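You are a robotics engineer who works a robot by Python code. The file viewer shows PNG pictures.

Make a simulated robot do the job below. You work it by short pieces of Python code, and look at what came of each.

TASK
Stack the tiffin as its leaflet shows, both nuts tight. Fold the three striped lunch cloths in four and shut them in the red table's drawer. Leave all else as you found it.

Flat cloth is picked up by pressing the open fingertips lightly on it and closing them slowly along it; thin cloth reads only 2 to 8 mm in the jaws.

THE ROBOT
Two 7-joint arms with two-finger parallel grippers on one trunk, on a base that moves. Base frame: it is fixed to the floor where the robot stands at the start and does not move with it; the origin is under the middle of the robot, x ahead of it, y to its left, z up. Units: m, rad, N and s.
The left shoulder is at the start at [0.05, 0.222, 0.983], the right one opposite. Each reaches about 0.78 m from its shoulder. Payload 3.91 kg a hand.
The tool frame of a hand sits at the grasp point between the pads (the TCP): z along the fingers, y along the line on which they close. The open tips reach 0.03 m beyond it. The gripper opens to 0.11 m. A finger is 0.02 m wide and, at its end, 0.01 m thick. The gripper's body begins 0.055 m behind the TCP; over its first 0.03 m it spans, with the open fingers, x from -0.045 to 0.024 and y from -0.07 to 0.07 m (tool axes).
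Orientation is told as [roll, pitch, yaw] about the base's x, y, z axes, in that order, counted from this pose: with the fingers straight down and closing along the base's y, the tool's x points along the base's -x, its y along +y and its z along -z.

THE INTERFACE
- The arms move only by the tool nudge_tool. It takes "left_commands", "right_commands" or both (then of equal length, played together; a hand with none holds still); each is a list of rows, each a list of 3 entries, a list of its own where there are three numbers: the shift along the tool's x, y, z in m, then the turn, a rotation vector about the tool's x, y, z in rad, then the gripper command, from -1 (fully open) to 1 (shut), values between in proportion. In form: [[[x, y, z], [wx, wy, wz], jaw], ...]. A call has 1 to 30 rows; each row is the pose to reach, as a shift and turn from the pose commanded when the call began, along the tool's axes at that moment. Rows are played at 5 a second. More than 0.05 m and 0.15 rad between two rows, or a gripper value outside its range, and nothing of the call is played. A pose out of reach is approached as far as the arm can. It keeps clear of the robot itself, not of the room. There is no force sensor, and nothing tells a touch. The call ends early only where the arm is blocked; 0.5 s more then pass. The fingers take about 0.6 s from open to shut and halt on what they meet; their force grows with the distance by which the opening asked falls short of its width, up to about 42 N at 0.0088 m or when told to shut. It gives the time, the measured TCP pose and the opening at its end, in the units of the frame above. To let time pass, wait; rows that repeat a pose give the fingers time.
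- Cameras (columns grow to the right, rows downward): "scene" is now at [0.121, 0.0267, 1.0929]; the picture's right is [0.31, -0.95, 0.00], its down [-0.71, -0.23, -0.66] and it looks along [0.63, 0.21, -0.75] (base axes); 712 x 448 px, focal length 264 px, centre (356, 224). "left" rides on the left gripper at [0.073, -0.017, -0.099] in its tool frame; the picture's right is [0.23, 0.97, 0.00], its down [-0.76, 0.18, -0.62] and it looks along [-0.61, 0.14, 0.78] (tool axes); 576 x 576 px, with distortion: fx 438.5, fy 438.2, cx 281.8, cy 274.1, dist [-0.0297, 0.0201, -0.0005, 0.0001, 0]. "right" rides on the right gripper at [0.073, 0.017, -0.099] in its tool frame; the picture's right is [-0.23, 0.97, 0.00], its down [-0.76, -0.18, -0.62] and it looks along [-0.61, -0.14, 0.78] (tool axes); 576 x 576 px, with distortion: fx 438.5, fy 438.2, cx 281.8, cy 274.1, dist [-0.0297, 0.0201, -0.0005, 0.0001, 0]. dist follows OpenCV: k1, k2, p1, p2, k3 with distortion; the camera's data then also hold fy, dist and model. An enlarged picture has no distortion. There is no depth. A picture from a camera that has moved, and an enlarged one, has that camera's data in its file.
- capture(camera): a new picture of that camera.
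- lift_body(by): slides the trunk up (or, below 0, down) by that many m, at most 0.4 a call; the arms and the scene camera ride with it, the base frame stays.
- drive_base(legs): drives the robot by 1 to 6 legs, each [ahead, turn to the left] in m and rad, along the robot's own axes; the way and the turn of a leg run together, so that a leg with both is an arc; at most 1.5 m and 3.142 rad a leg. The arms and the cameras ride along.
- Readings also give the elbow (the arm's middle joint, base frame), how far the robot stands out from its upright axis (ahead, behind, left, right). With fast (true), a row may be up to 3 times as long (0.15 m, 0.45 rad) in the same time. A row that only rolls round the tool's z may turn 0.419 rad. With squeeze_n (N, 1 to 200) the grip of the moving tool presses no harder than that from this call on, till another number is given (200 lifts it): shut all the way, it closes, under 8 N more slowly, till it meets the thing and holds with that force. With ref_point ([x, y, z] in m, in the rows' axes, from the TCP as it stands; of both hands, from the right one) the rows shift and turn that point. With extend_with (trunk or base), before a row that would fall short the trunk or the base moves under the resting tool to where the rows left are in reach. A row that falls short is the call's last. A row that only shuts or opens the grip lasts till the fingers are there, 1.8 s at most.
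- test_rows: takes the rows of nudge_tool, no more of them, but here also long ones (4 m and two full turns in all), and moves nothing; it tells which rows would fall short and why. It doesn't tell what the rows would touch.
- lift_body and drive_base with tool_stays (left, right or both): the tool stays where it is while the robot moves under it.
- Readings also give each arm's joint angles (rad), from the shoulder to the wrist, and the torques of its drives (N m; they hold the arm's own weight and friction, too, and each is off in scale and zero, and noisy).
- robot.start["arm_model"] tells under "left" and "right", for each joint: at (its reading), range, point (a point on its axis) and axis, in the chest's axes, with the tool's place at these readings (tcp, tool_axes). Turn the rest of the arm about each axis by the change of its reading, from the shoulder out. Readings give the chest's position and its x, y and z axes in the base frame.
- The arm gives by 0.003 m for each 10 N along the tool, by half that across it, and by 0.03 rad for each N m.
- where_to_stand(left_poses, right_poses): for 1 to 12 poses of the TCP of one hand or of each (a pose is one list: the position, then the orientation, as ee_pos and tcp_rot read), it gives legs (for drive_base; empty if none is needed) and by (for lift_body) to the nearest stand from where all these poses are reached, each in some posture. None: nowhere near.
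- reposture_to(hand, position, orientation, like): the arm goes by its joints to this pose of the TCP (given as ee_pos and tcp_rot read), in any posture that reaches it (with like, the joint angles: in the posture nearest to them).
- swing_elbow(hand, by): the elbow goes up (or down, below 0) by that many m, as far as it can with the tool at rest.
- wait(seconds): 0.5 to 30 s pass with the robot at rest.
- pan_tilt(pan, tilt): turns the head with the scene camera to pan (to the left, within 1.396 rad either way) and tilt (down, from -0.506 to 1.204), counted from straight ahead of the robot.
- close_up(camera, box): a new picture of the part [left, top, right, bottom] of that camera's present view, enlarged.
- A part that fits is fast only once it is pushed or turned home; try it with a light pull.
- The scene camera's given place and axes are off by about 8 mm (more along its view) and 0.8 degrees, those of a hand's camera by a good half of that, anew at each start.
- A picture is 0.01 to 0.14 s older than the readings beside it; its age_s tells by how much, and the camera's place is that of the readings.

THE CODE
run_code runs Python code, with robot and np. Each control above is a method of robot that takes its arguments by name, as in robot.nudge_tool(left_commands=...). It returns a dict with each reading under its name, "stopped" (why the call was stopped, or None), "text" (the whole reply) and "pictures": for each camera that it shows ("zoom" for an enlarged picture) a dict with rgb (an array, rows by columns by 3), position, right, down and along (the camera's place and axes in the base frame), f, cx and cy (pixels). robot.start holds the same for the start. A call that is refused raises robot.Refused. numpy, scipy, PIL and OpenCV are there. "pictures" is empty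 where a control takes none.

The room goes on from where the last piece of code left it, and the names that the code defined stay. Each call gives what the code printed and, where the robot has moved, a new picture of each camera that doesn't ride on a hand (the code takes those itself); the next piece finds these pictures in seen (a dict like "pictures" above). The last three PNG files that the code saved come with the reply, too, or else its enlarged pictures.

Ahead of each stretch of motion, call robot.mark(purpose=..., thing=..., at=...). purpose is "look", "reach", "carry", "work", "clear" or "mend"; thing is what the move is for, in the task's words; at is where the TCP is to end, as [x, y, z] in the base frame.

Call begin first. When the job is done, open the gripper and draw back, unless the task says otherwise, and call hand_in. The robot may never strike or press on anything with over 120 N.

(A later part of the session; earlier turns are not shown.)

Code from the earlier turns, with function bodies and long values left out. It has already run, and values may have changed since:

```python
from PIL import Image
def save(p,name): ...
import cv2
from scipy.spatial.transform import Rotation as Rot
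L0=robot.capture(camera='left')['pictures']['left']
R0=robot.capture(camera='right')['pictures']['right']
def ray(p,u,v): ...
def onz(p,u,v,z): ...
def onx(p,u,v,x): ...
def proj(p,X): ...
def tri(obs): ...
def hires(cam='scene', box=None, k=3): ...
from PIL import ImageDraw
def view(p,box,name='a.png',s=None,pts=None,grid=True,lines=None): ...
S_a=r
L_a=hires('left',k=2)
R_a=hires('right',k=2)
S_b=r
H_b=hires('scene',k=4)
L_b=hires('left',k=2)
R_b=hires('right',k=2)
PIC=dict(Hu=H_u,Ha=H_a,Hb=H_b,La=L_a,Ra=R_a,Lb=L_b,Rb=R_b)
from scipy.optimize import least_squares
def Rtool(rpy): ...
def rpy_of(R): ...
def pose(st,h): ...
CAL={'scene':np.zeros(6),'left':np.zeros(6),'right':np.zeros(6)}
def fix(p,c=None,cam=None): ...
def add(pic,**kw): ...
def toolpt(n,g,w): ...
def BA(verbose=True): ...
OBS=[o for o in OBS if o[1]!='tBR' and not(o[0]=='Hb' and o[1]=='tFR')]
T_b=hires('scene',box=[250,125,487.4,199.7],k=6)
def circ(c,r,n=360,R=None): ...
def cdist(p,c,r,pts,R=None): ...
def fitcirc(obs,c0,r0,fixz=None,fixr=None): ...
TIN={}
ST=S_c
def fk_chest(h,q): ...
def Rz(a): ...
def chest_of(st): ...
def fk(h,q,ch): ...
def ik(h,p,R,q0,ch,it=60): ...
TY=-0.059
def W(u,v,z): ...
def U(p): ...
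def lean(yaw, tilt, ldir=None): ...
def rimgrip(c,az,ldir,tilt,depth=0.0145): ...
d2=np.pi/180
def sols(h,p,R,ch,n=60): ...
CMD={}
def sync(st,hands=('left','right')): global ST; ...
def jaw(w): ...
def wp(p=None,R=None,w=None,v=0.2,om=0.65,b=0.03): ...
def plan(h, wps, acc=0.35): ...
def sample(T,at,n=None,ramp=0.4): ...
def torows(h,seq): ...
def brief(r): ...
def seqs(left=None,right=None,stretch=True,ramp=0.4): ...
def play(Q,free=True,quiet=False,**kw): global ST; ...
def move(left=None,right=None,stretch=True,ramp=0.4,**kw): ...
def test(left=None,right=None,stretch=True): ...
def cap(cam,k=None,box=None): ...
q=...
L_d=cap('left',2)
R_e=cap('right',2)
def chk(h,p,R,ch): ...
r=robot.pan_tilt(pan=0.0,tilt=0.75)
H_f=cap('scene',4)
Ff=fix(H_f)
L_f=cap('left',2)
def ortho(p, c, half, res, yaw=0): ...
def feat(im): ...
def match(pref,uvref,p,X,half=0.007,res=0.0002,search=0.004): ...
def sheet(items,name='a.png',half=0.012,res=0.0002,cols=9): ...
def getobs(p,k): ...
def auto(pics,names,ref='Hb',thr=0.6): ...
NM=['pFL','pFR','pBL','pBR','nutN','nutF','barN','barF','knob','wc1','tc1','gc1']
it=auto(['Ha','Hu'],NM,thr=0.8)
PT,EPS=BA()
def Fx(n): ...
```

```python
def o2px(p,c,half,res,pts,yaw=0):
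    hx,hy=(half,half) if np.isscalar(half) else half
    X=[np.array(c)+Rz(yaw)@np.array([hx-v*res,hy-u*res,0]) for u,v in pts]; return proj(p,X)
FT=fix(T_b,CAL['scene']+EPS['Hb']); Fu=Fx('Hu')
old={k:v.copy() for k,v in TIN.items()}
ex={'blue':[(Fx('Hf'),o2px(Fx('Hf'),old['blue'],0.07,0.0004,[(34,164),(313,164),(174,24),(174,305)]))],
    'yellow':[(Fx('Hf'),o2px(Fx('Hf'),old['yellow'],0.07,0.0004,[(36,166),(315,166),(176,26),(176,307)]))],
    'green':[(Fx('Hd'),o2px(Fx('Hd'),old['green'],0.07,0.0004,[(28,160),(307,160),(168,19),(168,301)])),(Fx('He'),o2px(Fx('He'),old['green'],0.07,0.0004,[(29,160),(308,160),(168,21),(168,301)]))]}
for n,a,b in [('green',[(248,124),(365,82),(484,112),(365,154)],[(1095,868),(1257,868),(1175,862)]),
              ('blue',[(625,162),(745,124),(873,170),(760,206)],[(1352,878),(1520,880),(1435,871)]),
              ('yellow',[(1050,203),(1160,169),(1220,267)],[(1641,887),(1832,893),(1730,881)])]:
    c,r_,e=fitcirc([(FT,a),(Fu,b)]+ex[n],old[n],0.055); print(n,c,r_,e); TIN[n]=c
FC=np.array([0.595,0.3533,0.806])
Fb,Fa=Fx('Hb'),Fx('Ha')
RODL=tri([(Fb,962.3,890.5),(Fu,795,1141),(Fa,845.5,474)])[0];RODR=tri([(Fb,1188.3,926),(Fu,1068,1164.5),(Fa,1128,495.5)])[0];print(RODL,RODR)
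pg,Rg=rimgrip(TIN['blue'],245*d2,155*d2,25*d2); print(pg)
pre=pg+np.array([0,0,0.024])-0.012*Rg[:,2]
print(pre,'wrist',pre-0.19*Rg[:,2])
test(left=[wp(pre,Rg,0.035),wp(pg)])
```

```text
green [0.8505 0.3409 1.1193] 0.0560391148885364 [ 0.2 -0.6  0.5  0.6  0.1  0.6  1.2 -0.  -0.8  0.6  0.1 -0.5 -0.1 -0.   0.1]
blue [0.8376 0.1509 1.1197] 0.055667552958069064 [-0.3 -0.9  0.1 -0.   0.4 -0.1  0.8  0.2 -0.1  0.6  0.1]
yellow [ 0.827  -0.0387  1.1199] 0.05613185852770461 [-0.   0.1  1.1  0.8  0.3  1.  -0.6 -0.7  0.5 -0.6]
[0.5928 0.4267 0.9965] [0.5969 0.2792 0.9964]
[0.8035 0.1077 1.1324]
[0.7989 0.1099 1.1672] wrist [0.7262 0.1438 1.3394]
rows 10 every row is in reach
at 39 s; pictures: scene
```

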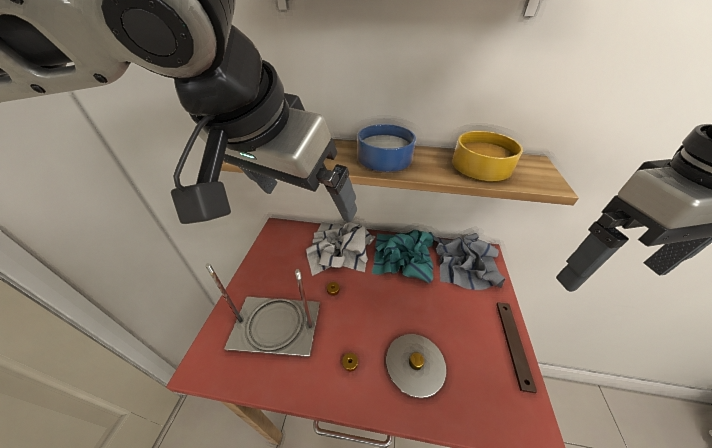

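```python
pg,Rg=rimgrip(TIN['blue'],245*d2,155*d2,30*d2,0.014)
pre=pg+np.array([0,0,0.026]); print(pg,'wrist',pre-0.19*Rg[:,2])
robot.mark(purpose='reach',thing='blue tin',at=pg.tolist())
r=move(left=[wp(pre,Rg,0.032,v=0.18)])
L=cap('left',2); S=cap('scene',4,[300,0,478,224])
view(L,[0,0,1152,850],'a.png',lines=[proj(fix(L),circ(TIN['blue'],0.0557,60)).tolist()])
save(S,'b.png')
```

```text
[0.8014 0.1087 1.1317] wrist [0.7153 0.1489 1.3222]
left rows 9 err mm [-1.1 -0.9 -1.3] mrad [-3.  2. -3.]
t=41.7 stopped=None
 left p=[0.8003 0.1078 1.1564] rpy=[-0.004 -0.523 -0.437] w=0.0321 q=[ 1.73 -0.1  -1.46  0.89  1.4  -1.28  0.49] elbow=[0.53 0.36 1.27]
 right p=[ 0.5578 -0.1124  1.1225] rpy=[ 0.    -0.003  0.287] w=0.1098 q=[ 2.15  1.31 -1.86  2.19 -1.3   1.7  -2.47] elbow=[ 0.38 -0.34  1.27]
at 42 s; pictures: scene, a.png, b.png
```

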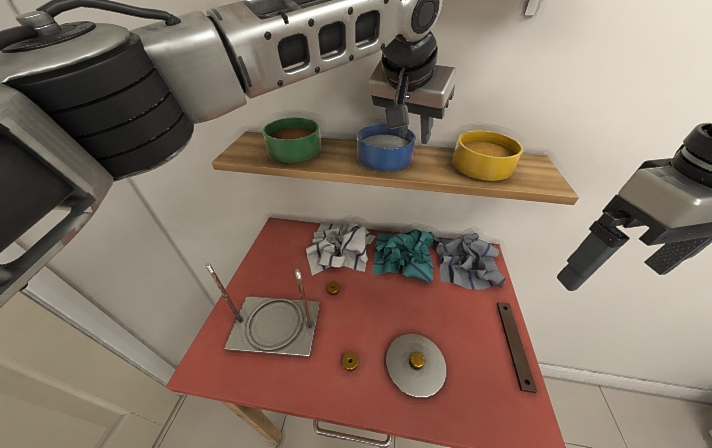

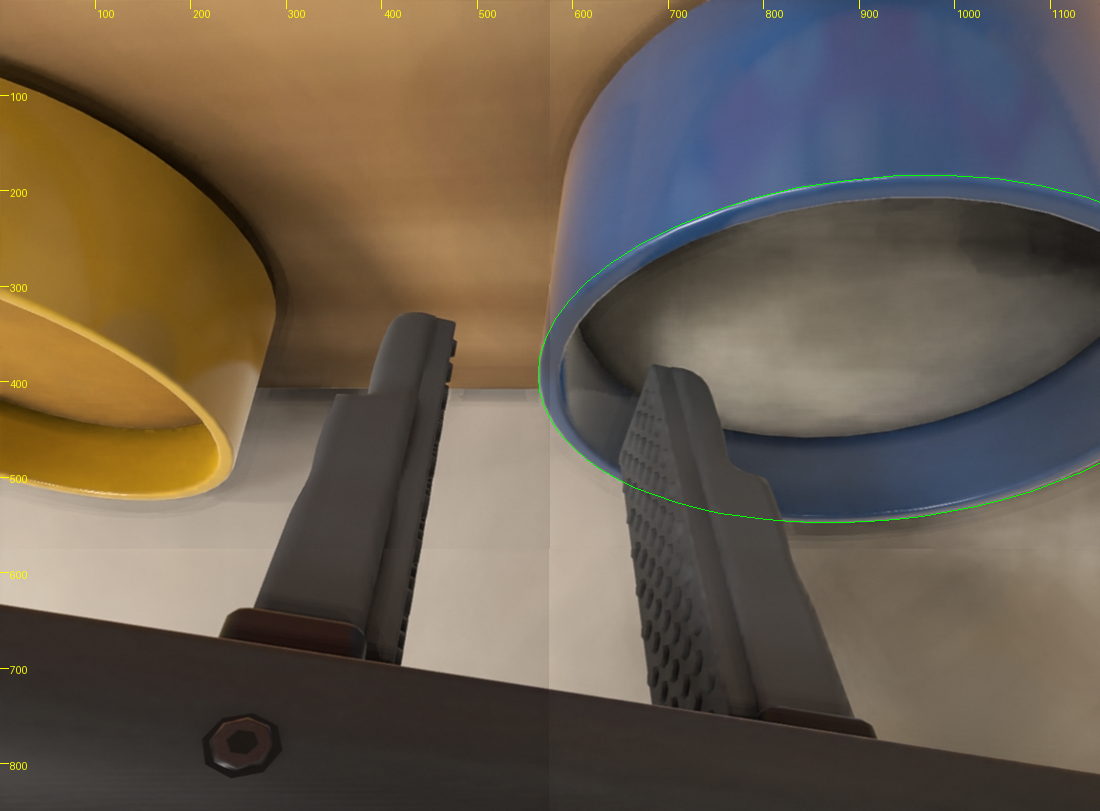

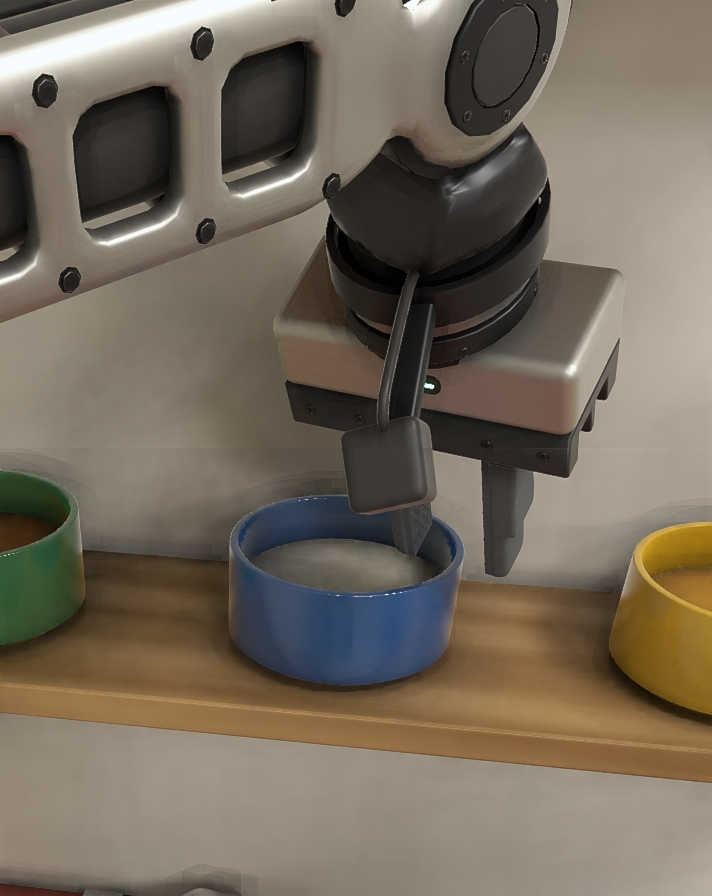

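```python
def rimgrip(c,az,ldir,tilt,depth=0.014):
    R=lean(ldir-np.pi,tilt)
    tip=np.array(c)+0.0532*np.array([np.cos(az),np.sin(az),0])-[0,0,depth]-0.0054*np.array([np.cos(ldir),np.sin(ldir),0])
    return tip-0.03*R[:,2],R
def grip(h,w=0.0,free=True,n=1,**kw):
    p,R=CMD[h]; return play({h:[(p,R,w)]*n},free=free,**kw)
pg,Rg=rimgrip(TIN['blue'],245*d2,155*d2,30*d2)
r=move(left=[wp(pg,Rg,0.024,v=0.06)],quiet=True)
r=grip('left',0.0,squeeze_n=200)
G_blue=pose(r,'left')
robot.mark(purpose='carry',thing='blue tin',at=[0.555,0.318,0.868])
back=np.array([np.cos(TY),np.sin(TY),0])*-1
r=move(left=[wp(pg+[0,0,0.014],v=0.05,b=0.008),wp(pg+[0,0,0.02]+0.05*back,v=0.1)])
L=cap('left',2); S=cap('scene',4,[280,0,458,224])
p,R=pose(r,'left'); cT=G_blue[1].T@(TIN['blue']-G_blue[0]); RT=G_blue[1].T
view(L,[0,0,1152,850],'a.png',lines=[proj(fix(L),circ(p+R@cT,0.0557,60,R@RT)).tolist()])
view(S,[0,0,712,896],'b.png',s=1.2,lines=[proj(fix(S),circ(p+R@cT,0.0557,60,R@RT)).tolist()])
```

```text
left rows 1 err mm [ 0.9  1.3 -0.9] mrad [-5. -5. -3.]
t=44.0 stopped=None
 left p=[0.8076 0.107  1.1319] rpy=[ 0.003 -0.525 -0.441] w=0.0051 q=[ 1.69 -0.1  -1.48  0.88  1.37 -1.24  0.49] elbow=[0.53 0.36 1.26]
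 right p=[ 0.5579 -0.1124  1.1225] rpy=[ 0.    -0.003  0.287] w=0.1098 q=[ 2.15  1.31 -1.86  2.19 -1.3   1.7  -2.47] elbow=[ 0.38 -0.34  1.27]
left rows 6 err mm [ 0.1 -0.8  0. ] mrad [-2. -0.  4.]
t=45.5 stopped=None
 left p=[0.7566 0.1088 1.1517] rpy=[ 0.001 -0.526 -0.436] w=0.0051 q=[ 1.74  0.03 -1.49  1.21  1.37 -1.3   0.7 ] elbow=[0.53 0.4  1.28]
 right p=[ 0.5579 -0.1125  1.1224] rpy=[ 0.    -0.001  0.287] w=0.1098 q=[ 2.15  1.31 -1.87  2.19 -1.3   1.7  -2.47] elbow=[ 0.38 -0.33  1.27]
at 46 s; pictures: scene, a.png, b.png
```

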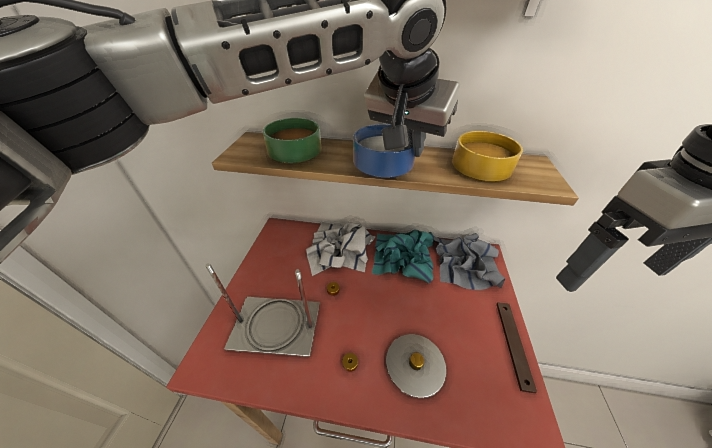

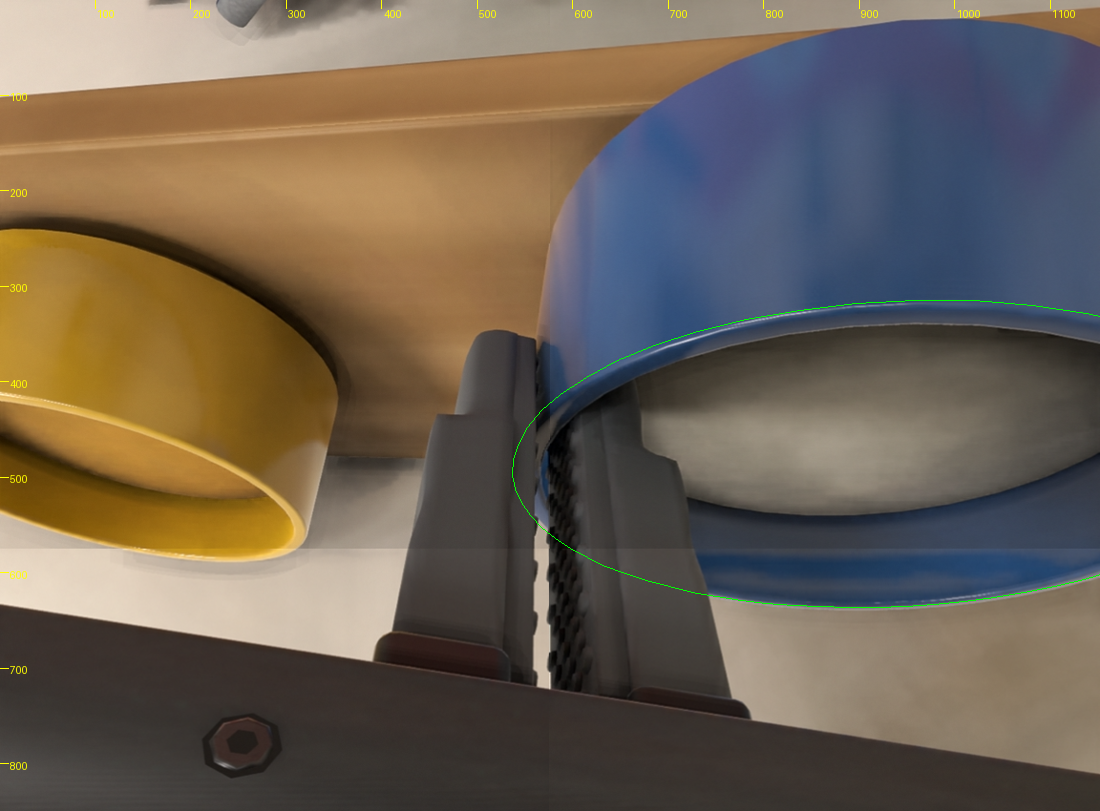

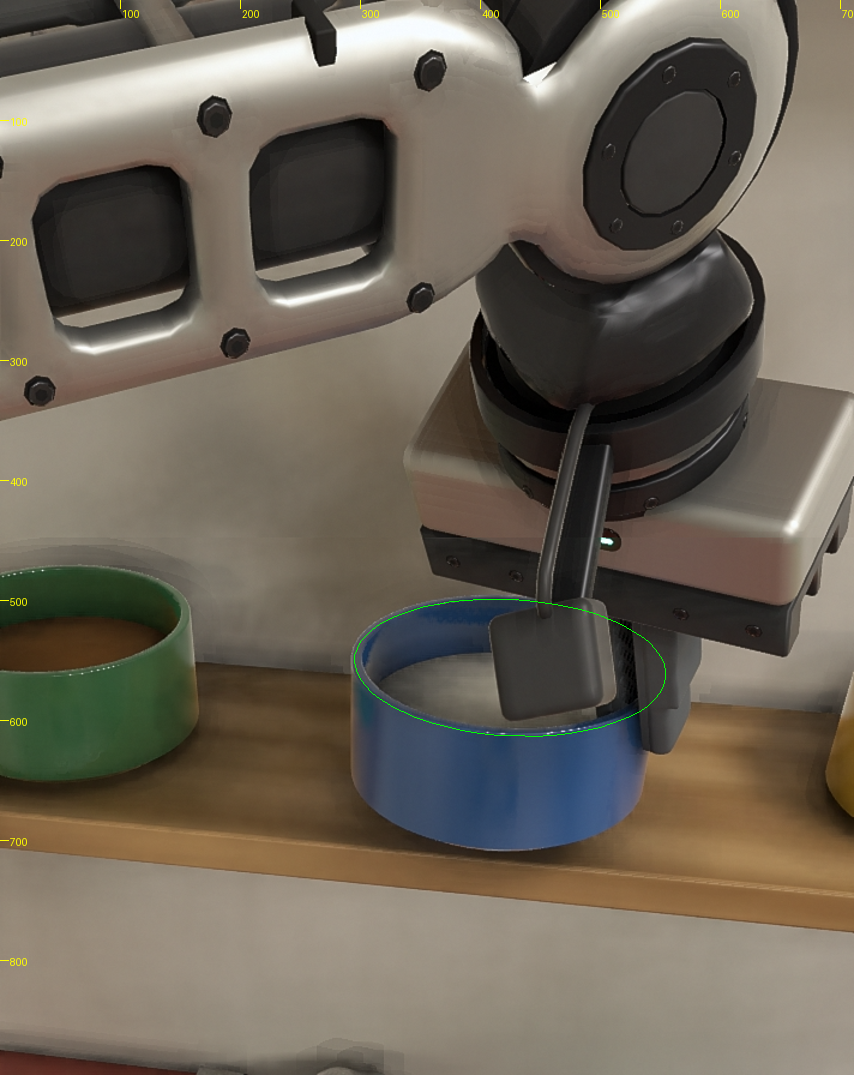

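```python
def held(h,cT,RT,st=None):
    p,R=pose(st or ST,h); return p+R@cT,R@RT
def toolfor(c,Robj,cT,RT):
    R=Robj@RT.T; return np.array(c)-R@cT,R
pp,Rp=toolfor([FC[0],FC[1],0.856],Rz(-20*d2),cT,RT); print(pp,rpy_of(Rp))
p0=CMD['left'][0]
path=[wp(p0+0.11*back+[0,0.02,0],v=0.15,b=0.05),wp(pp+[0,0,0.235],Rp,v=0.18,b=0.04),wp(pp+[0,0,0.02],v=0.15)]
test(left=path)
r=move(left=path)
L=cap('left',2); S=cap('scene',6,[215,270,333.6,419])
c,Ro=held('left',cT,RT)
ln=lambda F:[proj(F,circ(c,0.0557,60,Ro)).tolist(),proj(F,circ(c-0.044*Ro[:,2],0.0557,60,Ro)).tolist(),proj(F,circ([FC[0],FC[1],0.811],0.0561,60)).tolist()]
view(L,[0,0,1152,850],'a.png',lines=ln(fix(L)))
view(S,[0,0,712,896],'b.png',s=1.2,lines=ln(fix(S)))
```

```text
[0.5518 0.3224 0.8682] [ 0.003  -0.525  -0.7901]
rows 19 every row is in reach
left rows 19 err mm [-1.8  2.1  1.5] mrad [2. 3. 7.]
t=49.8 stopped=None
 left p=[0.55   0.3245 0.8897] rpy=[ 0.002 -0.521 -0.783] w=0.0051 q=[ 1.12  1.02 -1.73  2.2   0.76 -0.83  0.55] elbow=[0.37 0.64 1.14]
 right p=[ 0.558  -0.1123  1.1225] rpy=[ 0.    -0.003  0.287] w=0.1098 q=[ 2.15  1.31 -1.87  2.19 -1.3   1.7  -2.47] elbow=[ 0.38 -0.33  1.27]
at 50 s; pictures: scene, a.png, b.png
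```

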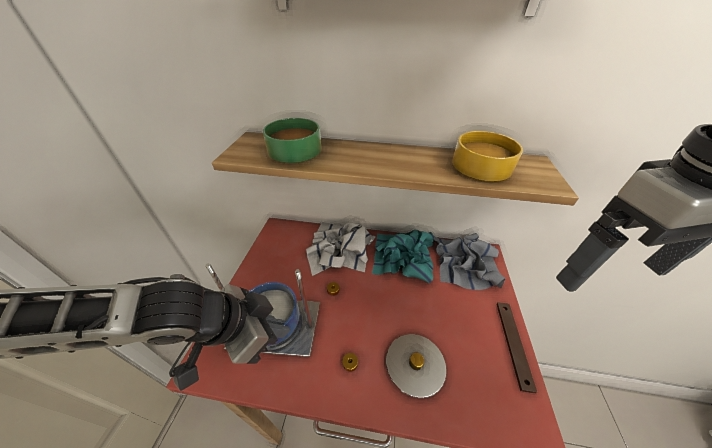

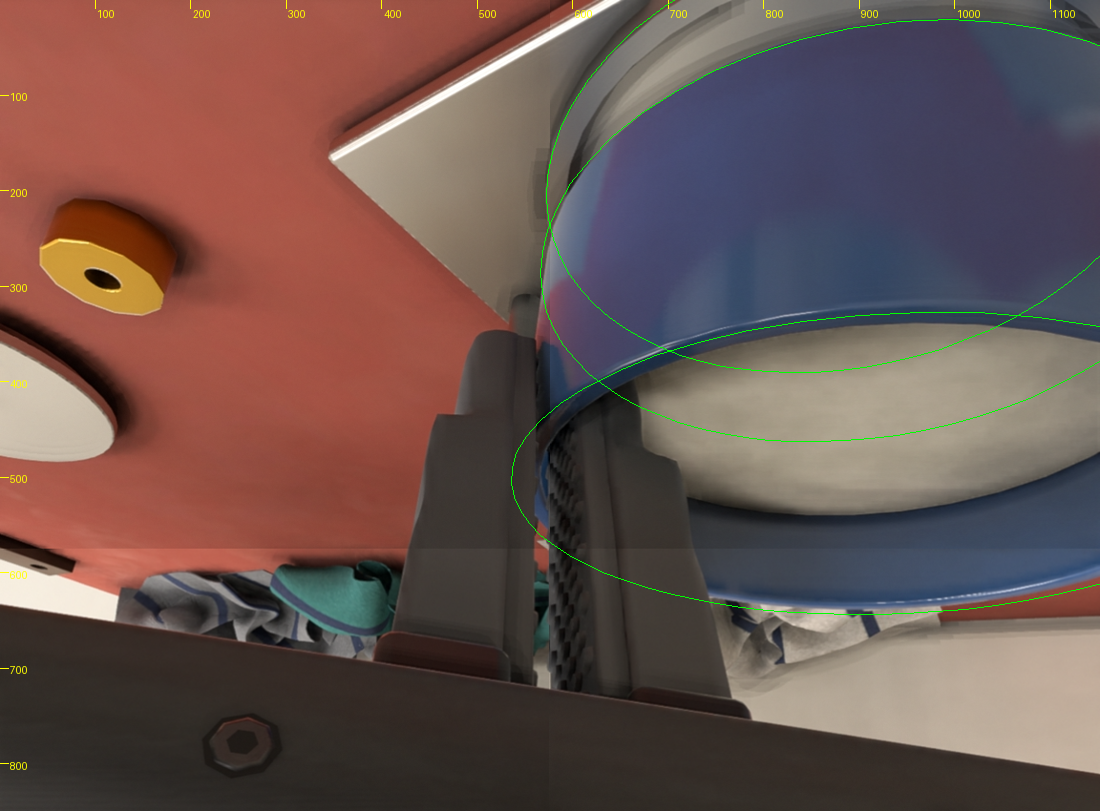

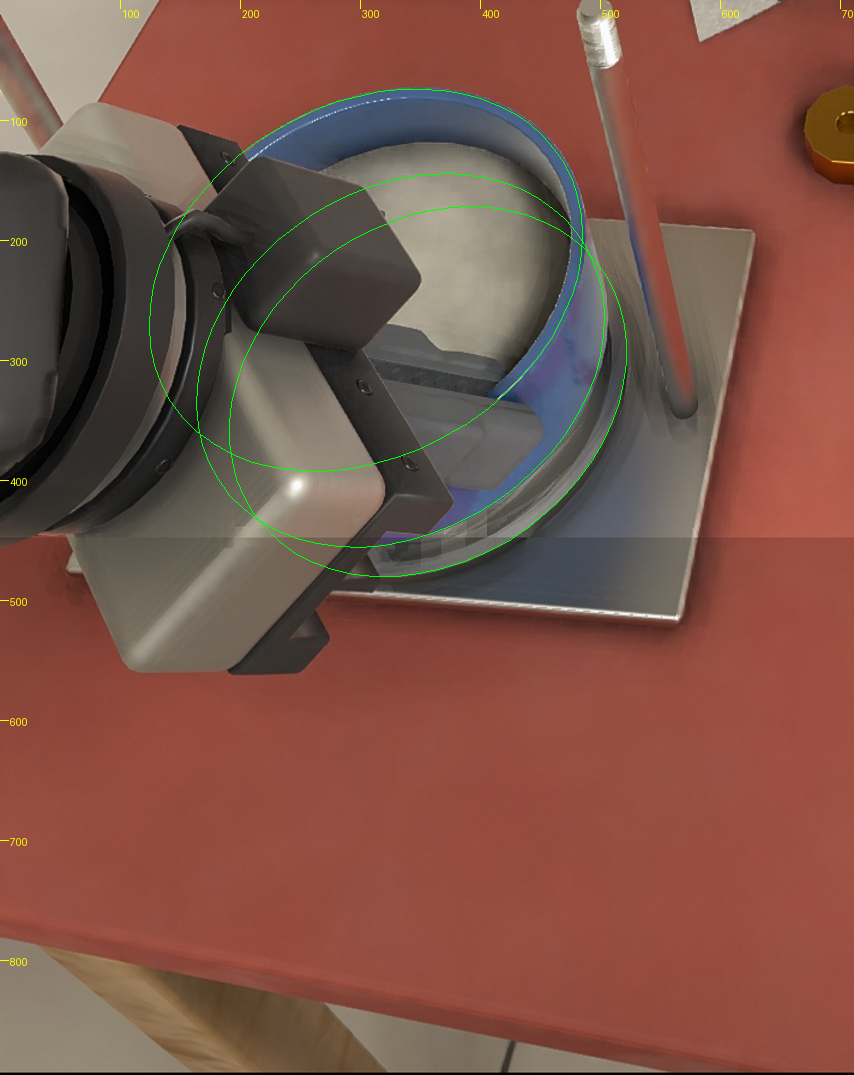

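```python
def now():
    r=robot.capture(camera='left'); return r
r=now(); print(r.keys()); print(brief(r))
print(L['position'],r['pictures']['left']['position'])
p,R=pose(r,'left'); q=r['pictures']['left']; print(R.T@(q['position']-p),R.T@q['right'],R.T@q['down'],R.T@q['along'])
```

```text
dict_keys(['stopped', 'text', 'taken', 'pictures'])
Traceback (most recent call last):
  File "code31", line 4, in <module>
    r=now(); print(r.keys()); print(brief(r))
                                    ~~~~~^^^
  File "code19", line 44, in brief
    s='t=%.1f stopped=%s'%(r['clock'],r['stopped'])
                           ~^^^^^^^^^
KeyError: 'clock'
at 50 s; pictures: none, as the robot has not moved
```

```python
def camR(p):
    R=np.stack([p['right'],p['down'],p['along']],1).astype(float); U_,_,Vt=np.linalg.svd(R); return U_@Vt
for h,lst in (('left',[(L0,robot.start),(L_a,S_a),(L_b,S_b),(L_f,L_f['st']),(L_d,L_d['st']),(L,L['st'])]),('right',[(R0,robot.start),(R_a,S_a),(R_b,S_b),(R_e,R_e['st'])])):
    for p,st in lst:
        t,R=pose(st,h); print(h,R.T@(p['position']-t),Rot.from_matrix(R.T@camR(p)).as_rotvec())
print(robot.capture(camera='left')['pictures']['left']['position'],L['position'])
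```

```text
left [ 0.0733 -0.0186 -0.0974] [-0.5688 -0.4487  1.288 ]
left [ 0.0733 -0.0186 -0.0974] [-0.5688 -0.4487  1.288 ]
left [ 0.0728 -0.0183 -0.0987] [-0.5666 -0.4489  1.2883]
left [ 0.0737 -0.0184 -0.0968] [-0.5668 -0.4506  1.29  ]
left [ 0.0732 -0.0173 -0.0971] [-0.57   -0.4499  1.2869]
left [ 0.0731 -0.0177 -0.0963] [-0.5676 -0.4486  1.2876]
right [ 0.0744  0.0174 -0.0987] [-0.4776 -0.6027  1.723 ]
right [ 0.0744  0.0174 -0.0987] [-0.4777 -0.6028  1.723 ]
right [ 0.0736  0.0185 -0.0977] [-0.4796 -0.6022  1.7233]
right [ 0.072   0.016  -0.0998] [-0.4757 -0.6022  1.7241]
[0.4585 0.3903 0.9368] [0.4585 0.3903 0.9368]
at 50 s; pictures: none, as the robot has not moved
```

```python
from scipy.ndimage import map_coordinates
CIT={'left':(np.array([0.0732,-0.0178,-0.0975]),Rot.from_rotvec([-0.568,-0.4493,1.288]).as_matrix()),
     'right':(np.array([0.0733,0.0172,-0.0988]),Rot.from_rotvec([-0.4777,-0.6024,1.7235]).as_matrix())}
def toolpose(p):
    t,Rc=CIT[p['cam']]; R=camR(p)@Rc.T; return np.array(p['position'])-R@t,R
def edges(F,c,r,R,a0,a1,n=25,win=7,sig=1.0):
    # strongest colour edge near the projected arc (azimuths in degrees, in the circle's frame)
    a=np.linspace(a0,a1,n)*d2; X=lambda a:np.stack([r*np.cos(a),r*np.sin(a),0*a],1)@R.T+c
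    uv=proj(F,X(a)); t=proj(F,X(a+0.01))-uv; t/=np.linalg.norm(t,axis=1)[:,None]; out=[]
    if 'blur' not in F: F['blur']=cv2.GaussianBlur(F['rgb'].astype(np.float32),(0,0),sig)
    H,Wd=F['rgb'].shape[:2]; s=np.arange(-win,win+0.01,0.25)
    for q,tt in zip(uv,t):
        if not(win+3<q[0]<Wd-win-3 and win+3<q[1]<H-win-3): continue
        nn=np.array([tt[1],-tt[0]]); pr=0
        for k in (-2,0,2):
            P=q+k*tt+s[:,None]*nn-0.5
            pr=pr+np.stack([map_coordinates(F['blur'][:,:,ch],[P[:,1],P[:,0]],order=1) for ch in range(3)],1)
        g=np.linalg.norm(pr[4:]-pr[:-4],axis=1); i=g.argmax()
        if 0<i<len(g)-1: out.append(q+s[i+2]*nn)
    return np.array(out).reshape(-1,2)
def fitobj(specs,c0,R0=np.eye(3),tilt=True,win=7,zsig=0.003,it=2,show=None):
    # specs: (picture, radius, dz, a0, a1); returns centre, rotation
    x=np.zeros(5)
    un=lambda x:(np.array(c0)+x[:3],Rot.from_rotvec([x[3],x[4],0]).as_matrix()@R0)
    for k in range(it):
        c,R=un(x); E=[edges(F,c+dz*R[:,2],r,R,a0,a1,win=win if k==0 else 4) for F,r,dz,a0,a1 in specs]
        def res(x):
            c,R=un(x)
            return np.concatenate([cdist(F,c+dz*R[:,2],r,e,R) for (F,r,dz,_,_2),e in zip(specs,E) if len(e)]+[x[2:3]/zsig,x[3:]/(0.03 if tilt else 1e-5)])
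        s=least_squares(res,x+1e-7,loss='soft_l1',f_scale=0.7,x_scale=[.001,.001,.001,.01,.01],diff_step=None); x=s.x
    c,R=un(x)
    st=[(len(e),round(float(np.median(cdist(F,c+dz*R[:,2],r,e,R))),1),round(float(np.median(np.abs(cdist(F,c+dz*R[:,2],r,e,R)))),1)) if len(e) else None for (F,r,dz,_,_2),e in zip(specs,E)]
    print('fit',c,'axis',R[:,2],st)
    if show:
        for F,name,box in show:
            ii=[i for i,sp in enumerate(specs) if sp[0] is F]
            view(F,box,name,pts=np.concatenate([E[i] for i in ii]),lines=[proj(F,circ(c+specs[i][2]*R[:,2],specs[i][1],90,R)).tolist() for i in ii])
    return c,R
FL_,FS=fix(L),fix(S)
p,R=toolpose(L); print(p,rpy_of(R)); c0=p+R@cT
c,Ro=fitobj([(FL_,0.0557,-0.044,110,195),(FL_,0.0517,0,110,195),(FL_,0.0557,0,-45,20),(FS,0.0557,0,-40,60),(FS,0.0557,-0.044,215,275),(FS,0.0517,0,245,300)],c0,win=12,show=[(FL_,'a.png',[400,0,1152,700]),(FS,'b.png',[100,0,650,550])])
ring=fitobj([(FS,0.0561,0,200,285),(FL_,0.0561,0,185,215)],[FC[0],FC[1],0.811],tilt=False,zsig=0.0002,win=3)
print('pFR in hand cam',onz(FL_,346,165,0.8056),PT['pFR'],'nut',onz(FL_,107.5,292,0.8118),PT['nutN'])
```

```text
[0.5506 0.3241 0.8886] [ 0.0016 -0.5204 -0.7823]
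fit [0.5943 0.3555 0.8754] axis [-0.0038  0.0006  1.    ] [(19, 0.0, 0.3), (18, -0.1, 0.3), (24, -0.1, 0.6), (24, 0.8, 0.8), (23, 0.6, 0.6), (24, -0.1, 0.2)]
fit [0.5955 0.3529 0.8111] axis [ 0. -0.  1.] [(25, 0.3, 0.7), (22, -0.1, 0.3)]
pFR in hand cam [0.5395 0.2675 0.8056] [0.5385 0.2678 0.8056] nut [0.5364 0.1886 0.8118] [0.536  0.188  0.8118]
at 50 s; pictures: a.png, b.png
```

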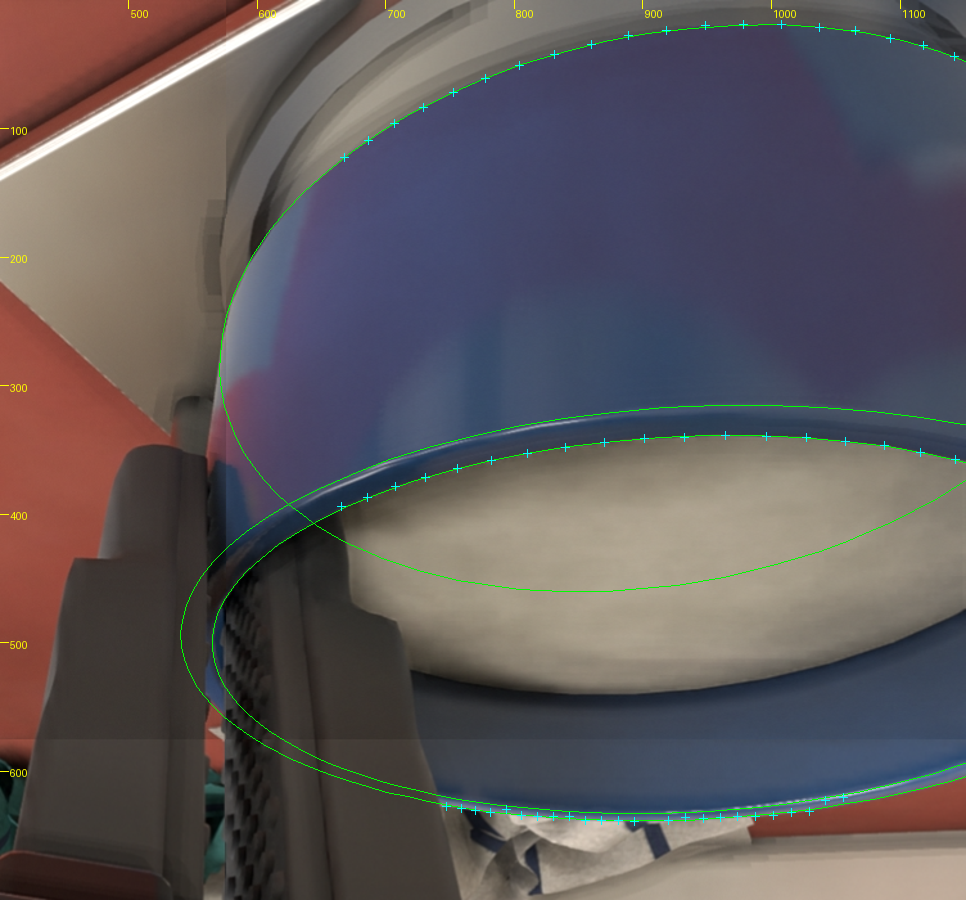

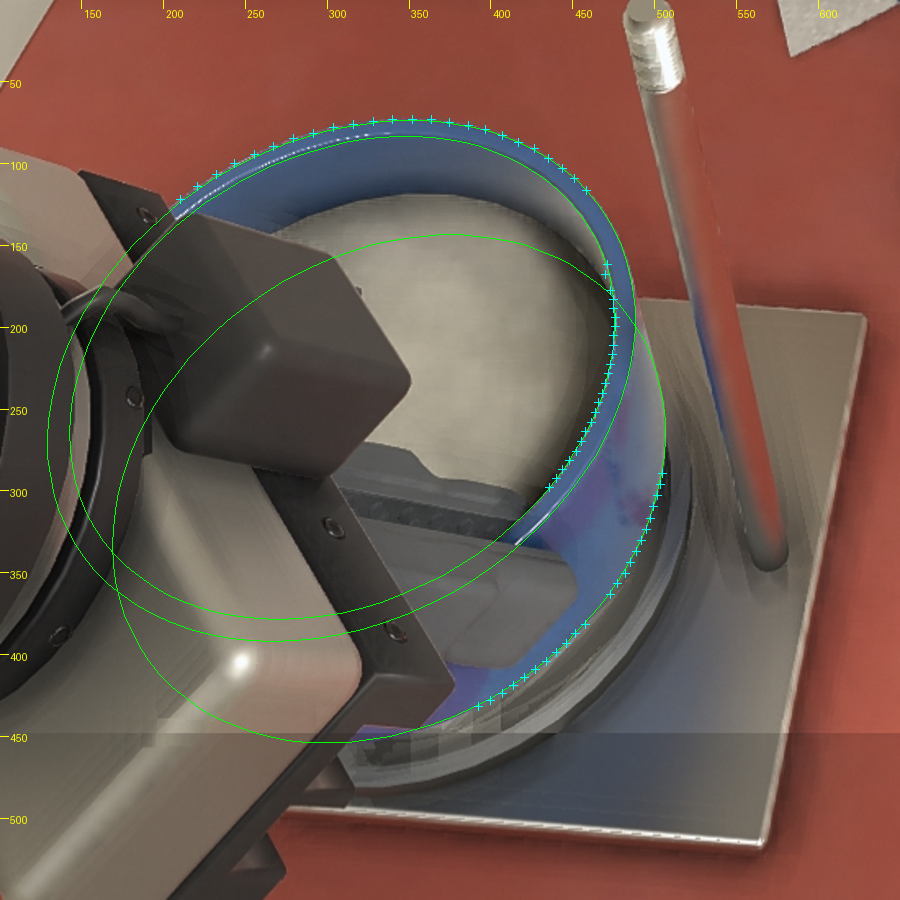

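```python
def tp(h):
    return toolpose(dict(robot.capture(camera=h)['pictures'][h],cam=h))
def rel(h,d,rv=None,v=0.03,w=None,quiet=True,about=None,**kw):
    p,R=CMD[h]; dR=np.eye(3) if rv is None else Rot.from_rotvec(rv).as_matrix()
    p2=p+np.array(d) if about is None else about+dR@(p-about)+np.array(d)
    return move(**{h:[wp(p2,dR@R,w,v=v)]},free=False,quiet=quiet,ramp=0.2,**kw)
FC=np.array([0.5953,0.3532,0.806])
p,R=toolpose(L); cT=R.T@(c-p); RT=R.T@Ro
def objnow(h):
    p,R=tp(h); return p+R@cT,(R@RT)[:,2]
rel('left',[FC[0]-c[0],FC[1]-c[1],-0.011])
c1,ax=objnow('left'); print(c1,ax)
rel('left',[FC[0]-c1[0],FC[1]-c1[1],0.8545-c1[2]],v=0.02)
c2,ax=objnow('left'); print(c2,ax); print(brief(ST),ST['left_joint torques'])
L=cap('left',2); S=cap('scene',6,[215,270,333.6,419]); FL_,FS=fix(L),fix(S)
c,Ro=fitobj([(FL_,0.0557,-0.044,110,195),(FL_,0.0517,0,110,195),(FL_,0.0557,0,-45,20),(FS,0.0557,0,-40,60),(FS,0.0557,-0.044,215,275),(FS,0.0517,0,245,300)],c2,win=8,show=[(FL_,'a.png',[400,0,1152,700]),(FS,'b.png',[100,0,650,550])])
```

```text
[0.597  0.3517 0.8647] [-0.0073  0.0011  1.    ]
[0.5944 0.3525 0.8571] [-0.0114  0.0029  0.9999]
t=51.8 stopped=None
 left p=[0.5512 0.3218 0.8693] rpy=[ 0.007 -0.525 -0.796] w=0.0051 q=[ 1.1   0.99 -1.77  2.16  0.71 -0.78  0.57] elbow=[0.37 0.64 1.14]
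 right p=[ 0.5578 -0.1125  1.1225] rpy=[ 0.    -0.003  0.287] w=0.1098 q=[ 2.15  1.31 -1.87  2.19 -1.3   1.7  -2.47] elbow=[ 0.38 -0.34  1.27] [6.63, 4.07, 4.5, 2.06, -0.27, 0.37, -0.11]
fit [0.5947 0.3533 0.8572] axis [-0.0131 -0.0011  0.9999] [(18, 0.7, 1.6), (17, -0.1, 0.7), (25, -0.4, 0.6), (20, 1.5, 1.6), (23, -0.4, 0.8), (23, -0.9, 0.9)]
at 52 s; pictures: scene, a.png, b.png
```

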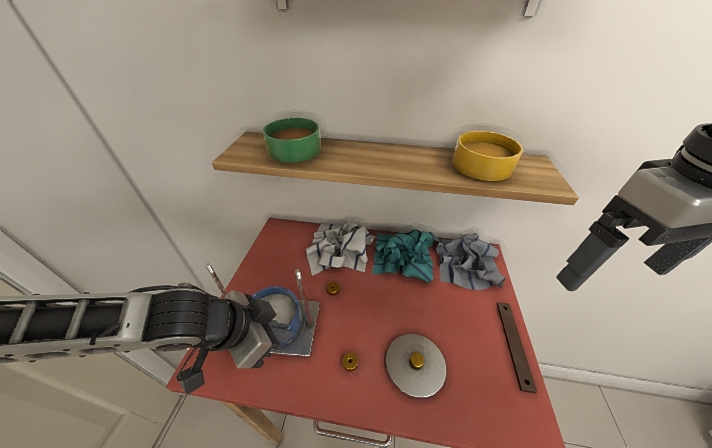

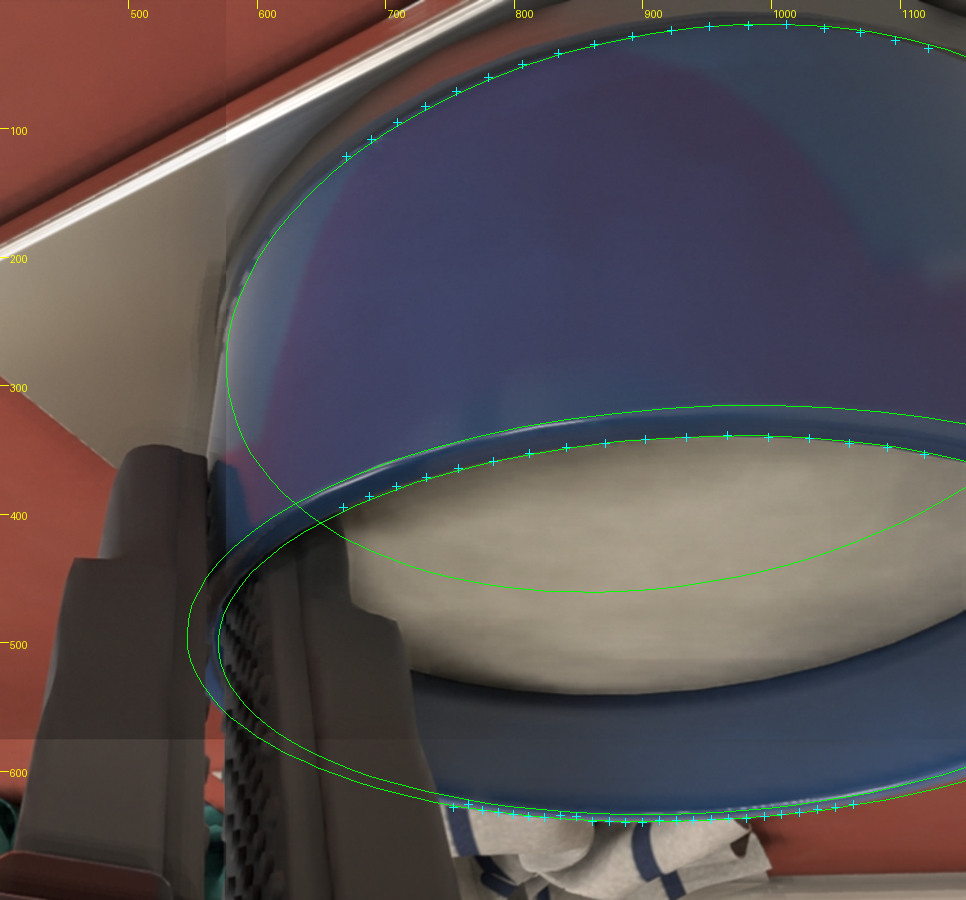

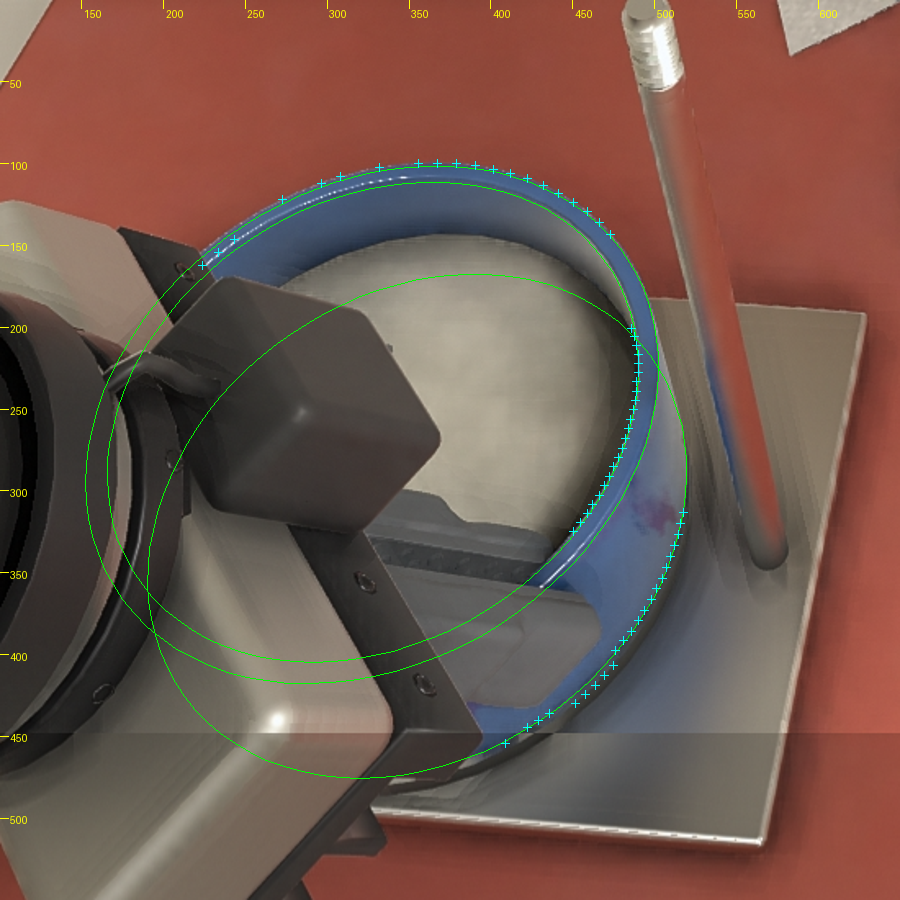

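```python
p0=CMD['left'][0]
robot.mark(purpose='clear',thing='blue tin',at=(p0+[0,0,0.15]).tolist())
r=grip('left',0.028,quiet=True)
pg,Rg=rimgrip(TIN['green'],252*d2,162*d2,30*d2); pre=pg+[0,0,0.027]
robot.mark(purpose='reach',thing='green tin',at=pg.tolist())
r=move(left=[wp(p0+[0,0,0.03],v=0.1),wp(p0+[0,0,0.17],v=0.2,b=0.06),wp(pre+0.15*back+[0,0,0.004],Rg,0.032,b=0.06),wp(pre,v=0.15)])
L=cap('left',2); S=cap('scene',6,[215,270,333.6,419]); FL_,FS=fix(L),fix(S)
c,Ro=fitobj([(FS,0.0557,0,-40,130),(FS,0.0517,0,140,300)],[FC[0],FC[1],0.856],win=6,zsig=0.001,show=[(FS,'b.png',[0,0,650,600])])
view(L,[0,0,1152,850],'a.png',lines=[proj(FL_,circ(TIN['green'],0.0557,60)).tolist()])
```

```text
left rows 17 err mm [ 0.1 -1.3 -1. ] mrad [2. 3. 1.]
t=56.3 stopped=None
 left p=[0.825  0.292  1.1573] rpy=[ 0.001 -0.52  -0.314] w=0.0319 q=[ 1.7   0.35 -1.45  1.13  1.41 -1.3   0.4 ] elbow=[0.51 0.49 1.27]
 right p=[ 0.5579 -0.1123  1.1225] rpy=[ 0.    -0.003  0.287] w=0.1098 q=[ 2.15  1.31 -1.87  2.19 -1.3   1.7  -2.47] elbow=[ 0.38 -0.33  1.27]
fit [0.5949 0.3532 0.8585] axis [-0.0064 -0.0004  1.    ] [(25, -0.1, 0.2), (25, 0.0, 0.3)]
at 56 s; pictures: scene, b.png, a.png
```

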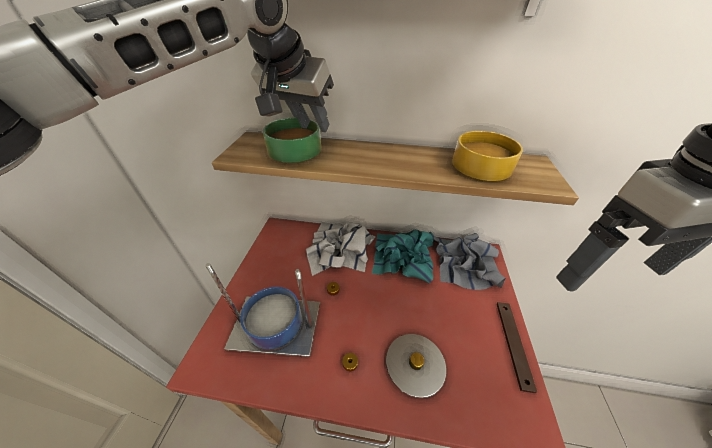

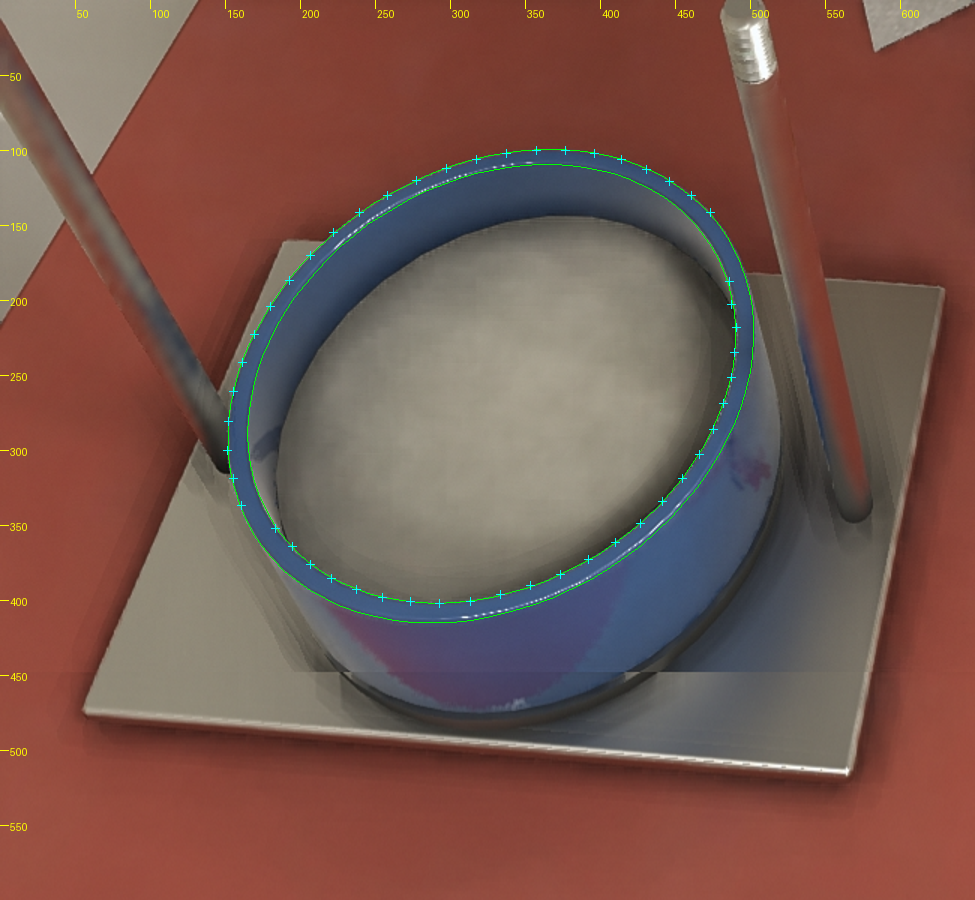

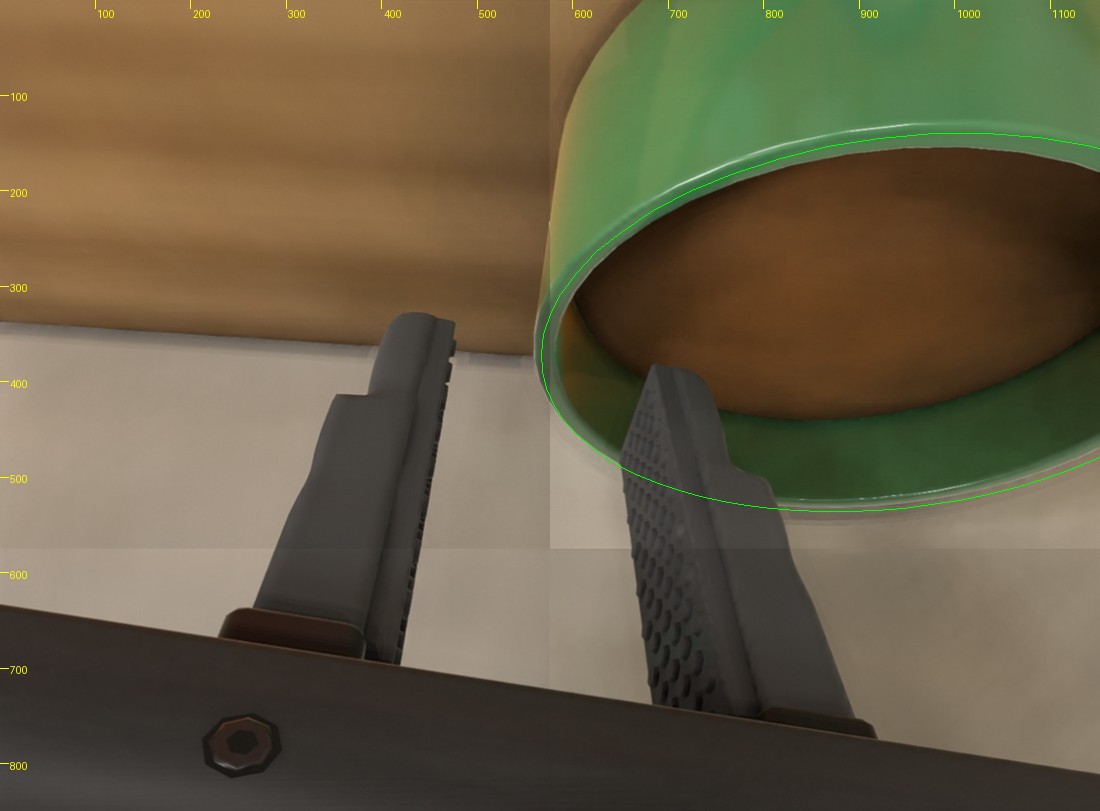

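```python
BL=np.array([0.595,0.3532,0.858])
cg,_=fitobj([(FL_,0.0517,0,140,240),(FL_,0.0557,0,-60,-20),(FL_,0.0557,0,10,45)],TIN['green'],tilt=False,win=14,zsig=0.0003)
pg,Rg=rimgrip(cg,252*d2,162*d2,30*d2)
r=move(left=[wp(pg,Rg,0.024,v=0.06)],quiet=True)
r=grip('left',0.0,quiet=True); print(r['left_grip_width'])
p,R=tp('left'); cT=R.T@(cg-p); RT=R.T
assert 0.003<r['left_grip_width']<0.008
pp,Rp=toolfor(BL+[0,0,0.0455],Rz(-27*d2),cT,RT); print(pp,rpy_of(Rp))
robot.mark(purpose='carry',thing='green tin',at=pp.tolist())
r=move(left=[wp(pg+[0,0,0.018],v=0.06,b=0.01),wp(pg+[0,0,0.02]+0.05*back,v=0.12),wp(pg+[0,0,0.02]+0.16*back,v=0.17,b=0.05),wp(pp+[0,0,0.19],Rp,v=0.17,b=0.04),wp(pp+[0,0,0.02],v=0.15)])
L=cap('left',2); S=cap('scene',6,[215,260,333.6,409]); FL_,FS=fix(L),fix(S)
p,R=toolpose(L)
SP=lambda:[(FL_,0.0557,-0.044,110,195),(FL_,0.0517,0,110,195),(FL_,0.0557,0,-45,20),(FS,0.0557,0,-40,60),(FS,0.0557,-0.044,215,275),(FS,0.0517,0,245,300)]
c,Ro=fitobj(SP(),p+R@cT,win=12,show=[(FL_,'a.png',[400,0,1152,700]),(FS,'b.png',[50,0,650,600])])
```

```text
fit [0.8499 0.3394 1.118 ] axis [0. 0. 1.] [(20, -0.0, 0.2), (18, 0.7, 1.1), (18, -0.4, 0.5)]
0.0041
[0.5505 0.3224 0.9167] [-0.0019 -0.5223 -0.7816]
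left rows 19 err mm [ 1.1 -1.4 -3.4] mrad [-3. -3.  1.]
t=62.2 stopped=None
 left p=[0.5516 0.321  0.9333] rpy=[-0.002 -0.527 -0.781] w=0.0041 q=[ 1.23  1.05 -1.7   2.29  0.89 -0.9   0.54] elbow=[0.37 0.65 1.16]
 right p=[ 0.558  -0.1123  1.1224] rpy=[ 0.    -0.003  0.287] w=0.1098 q=[ 2.15  1.31 -1.87  2.19 -1.3   1.7  -2.47] elbow=[ 0.38 -0.33  1.27]
fit [0.5955 0.3531 0.9216] axis [-0.0028  0.0127  0.9999] [(18, 0.2, 0.6), (17, -0.1, 0.3), (25, -0.1, 0.1), (16, 1.8, 2.0), (25, 0.1, 0.1), (25, -0.6, 0.6)]
at 62 s; pictures: scene, a.png, b.png
```

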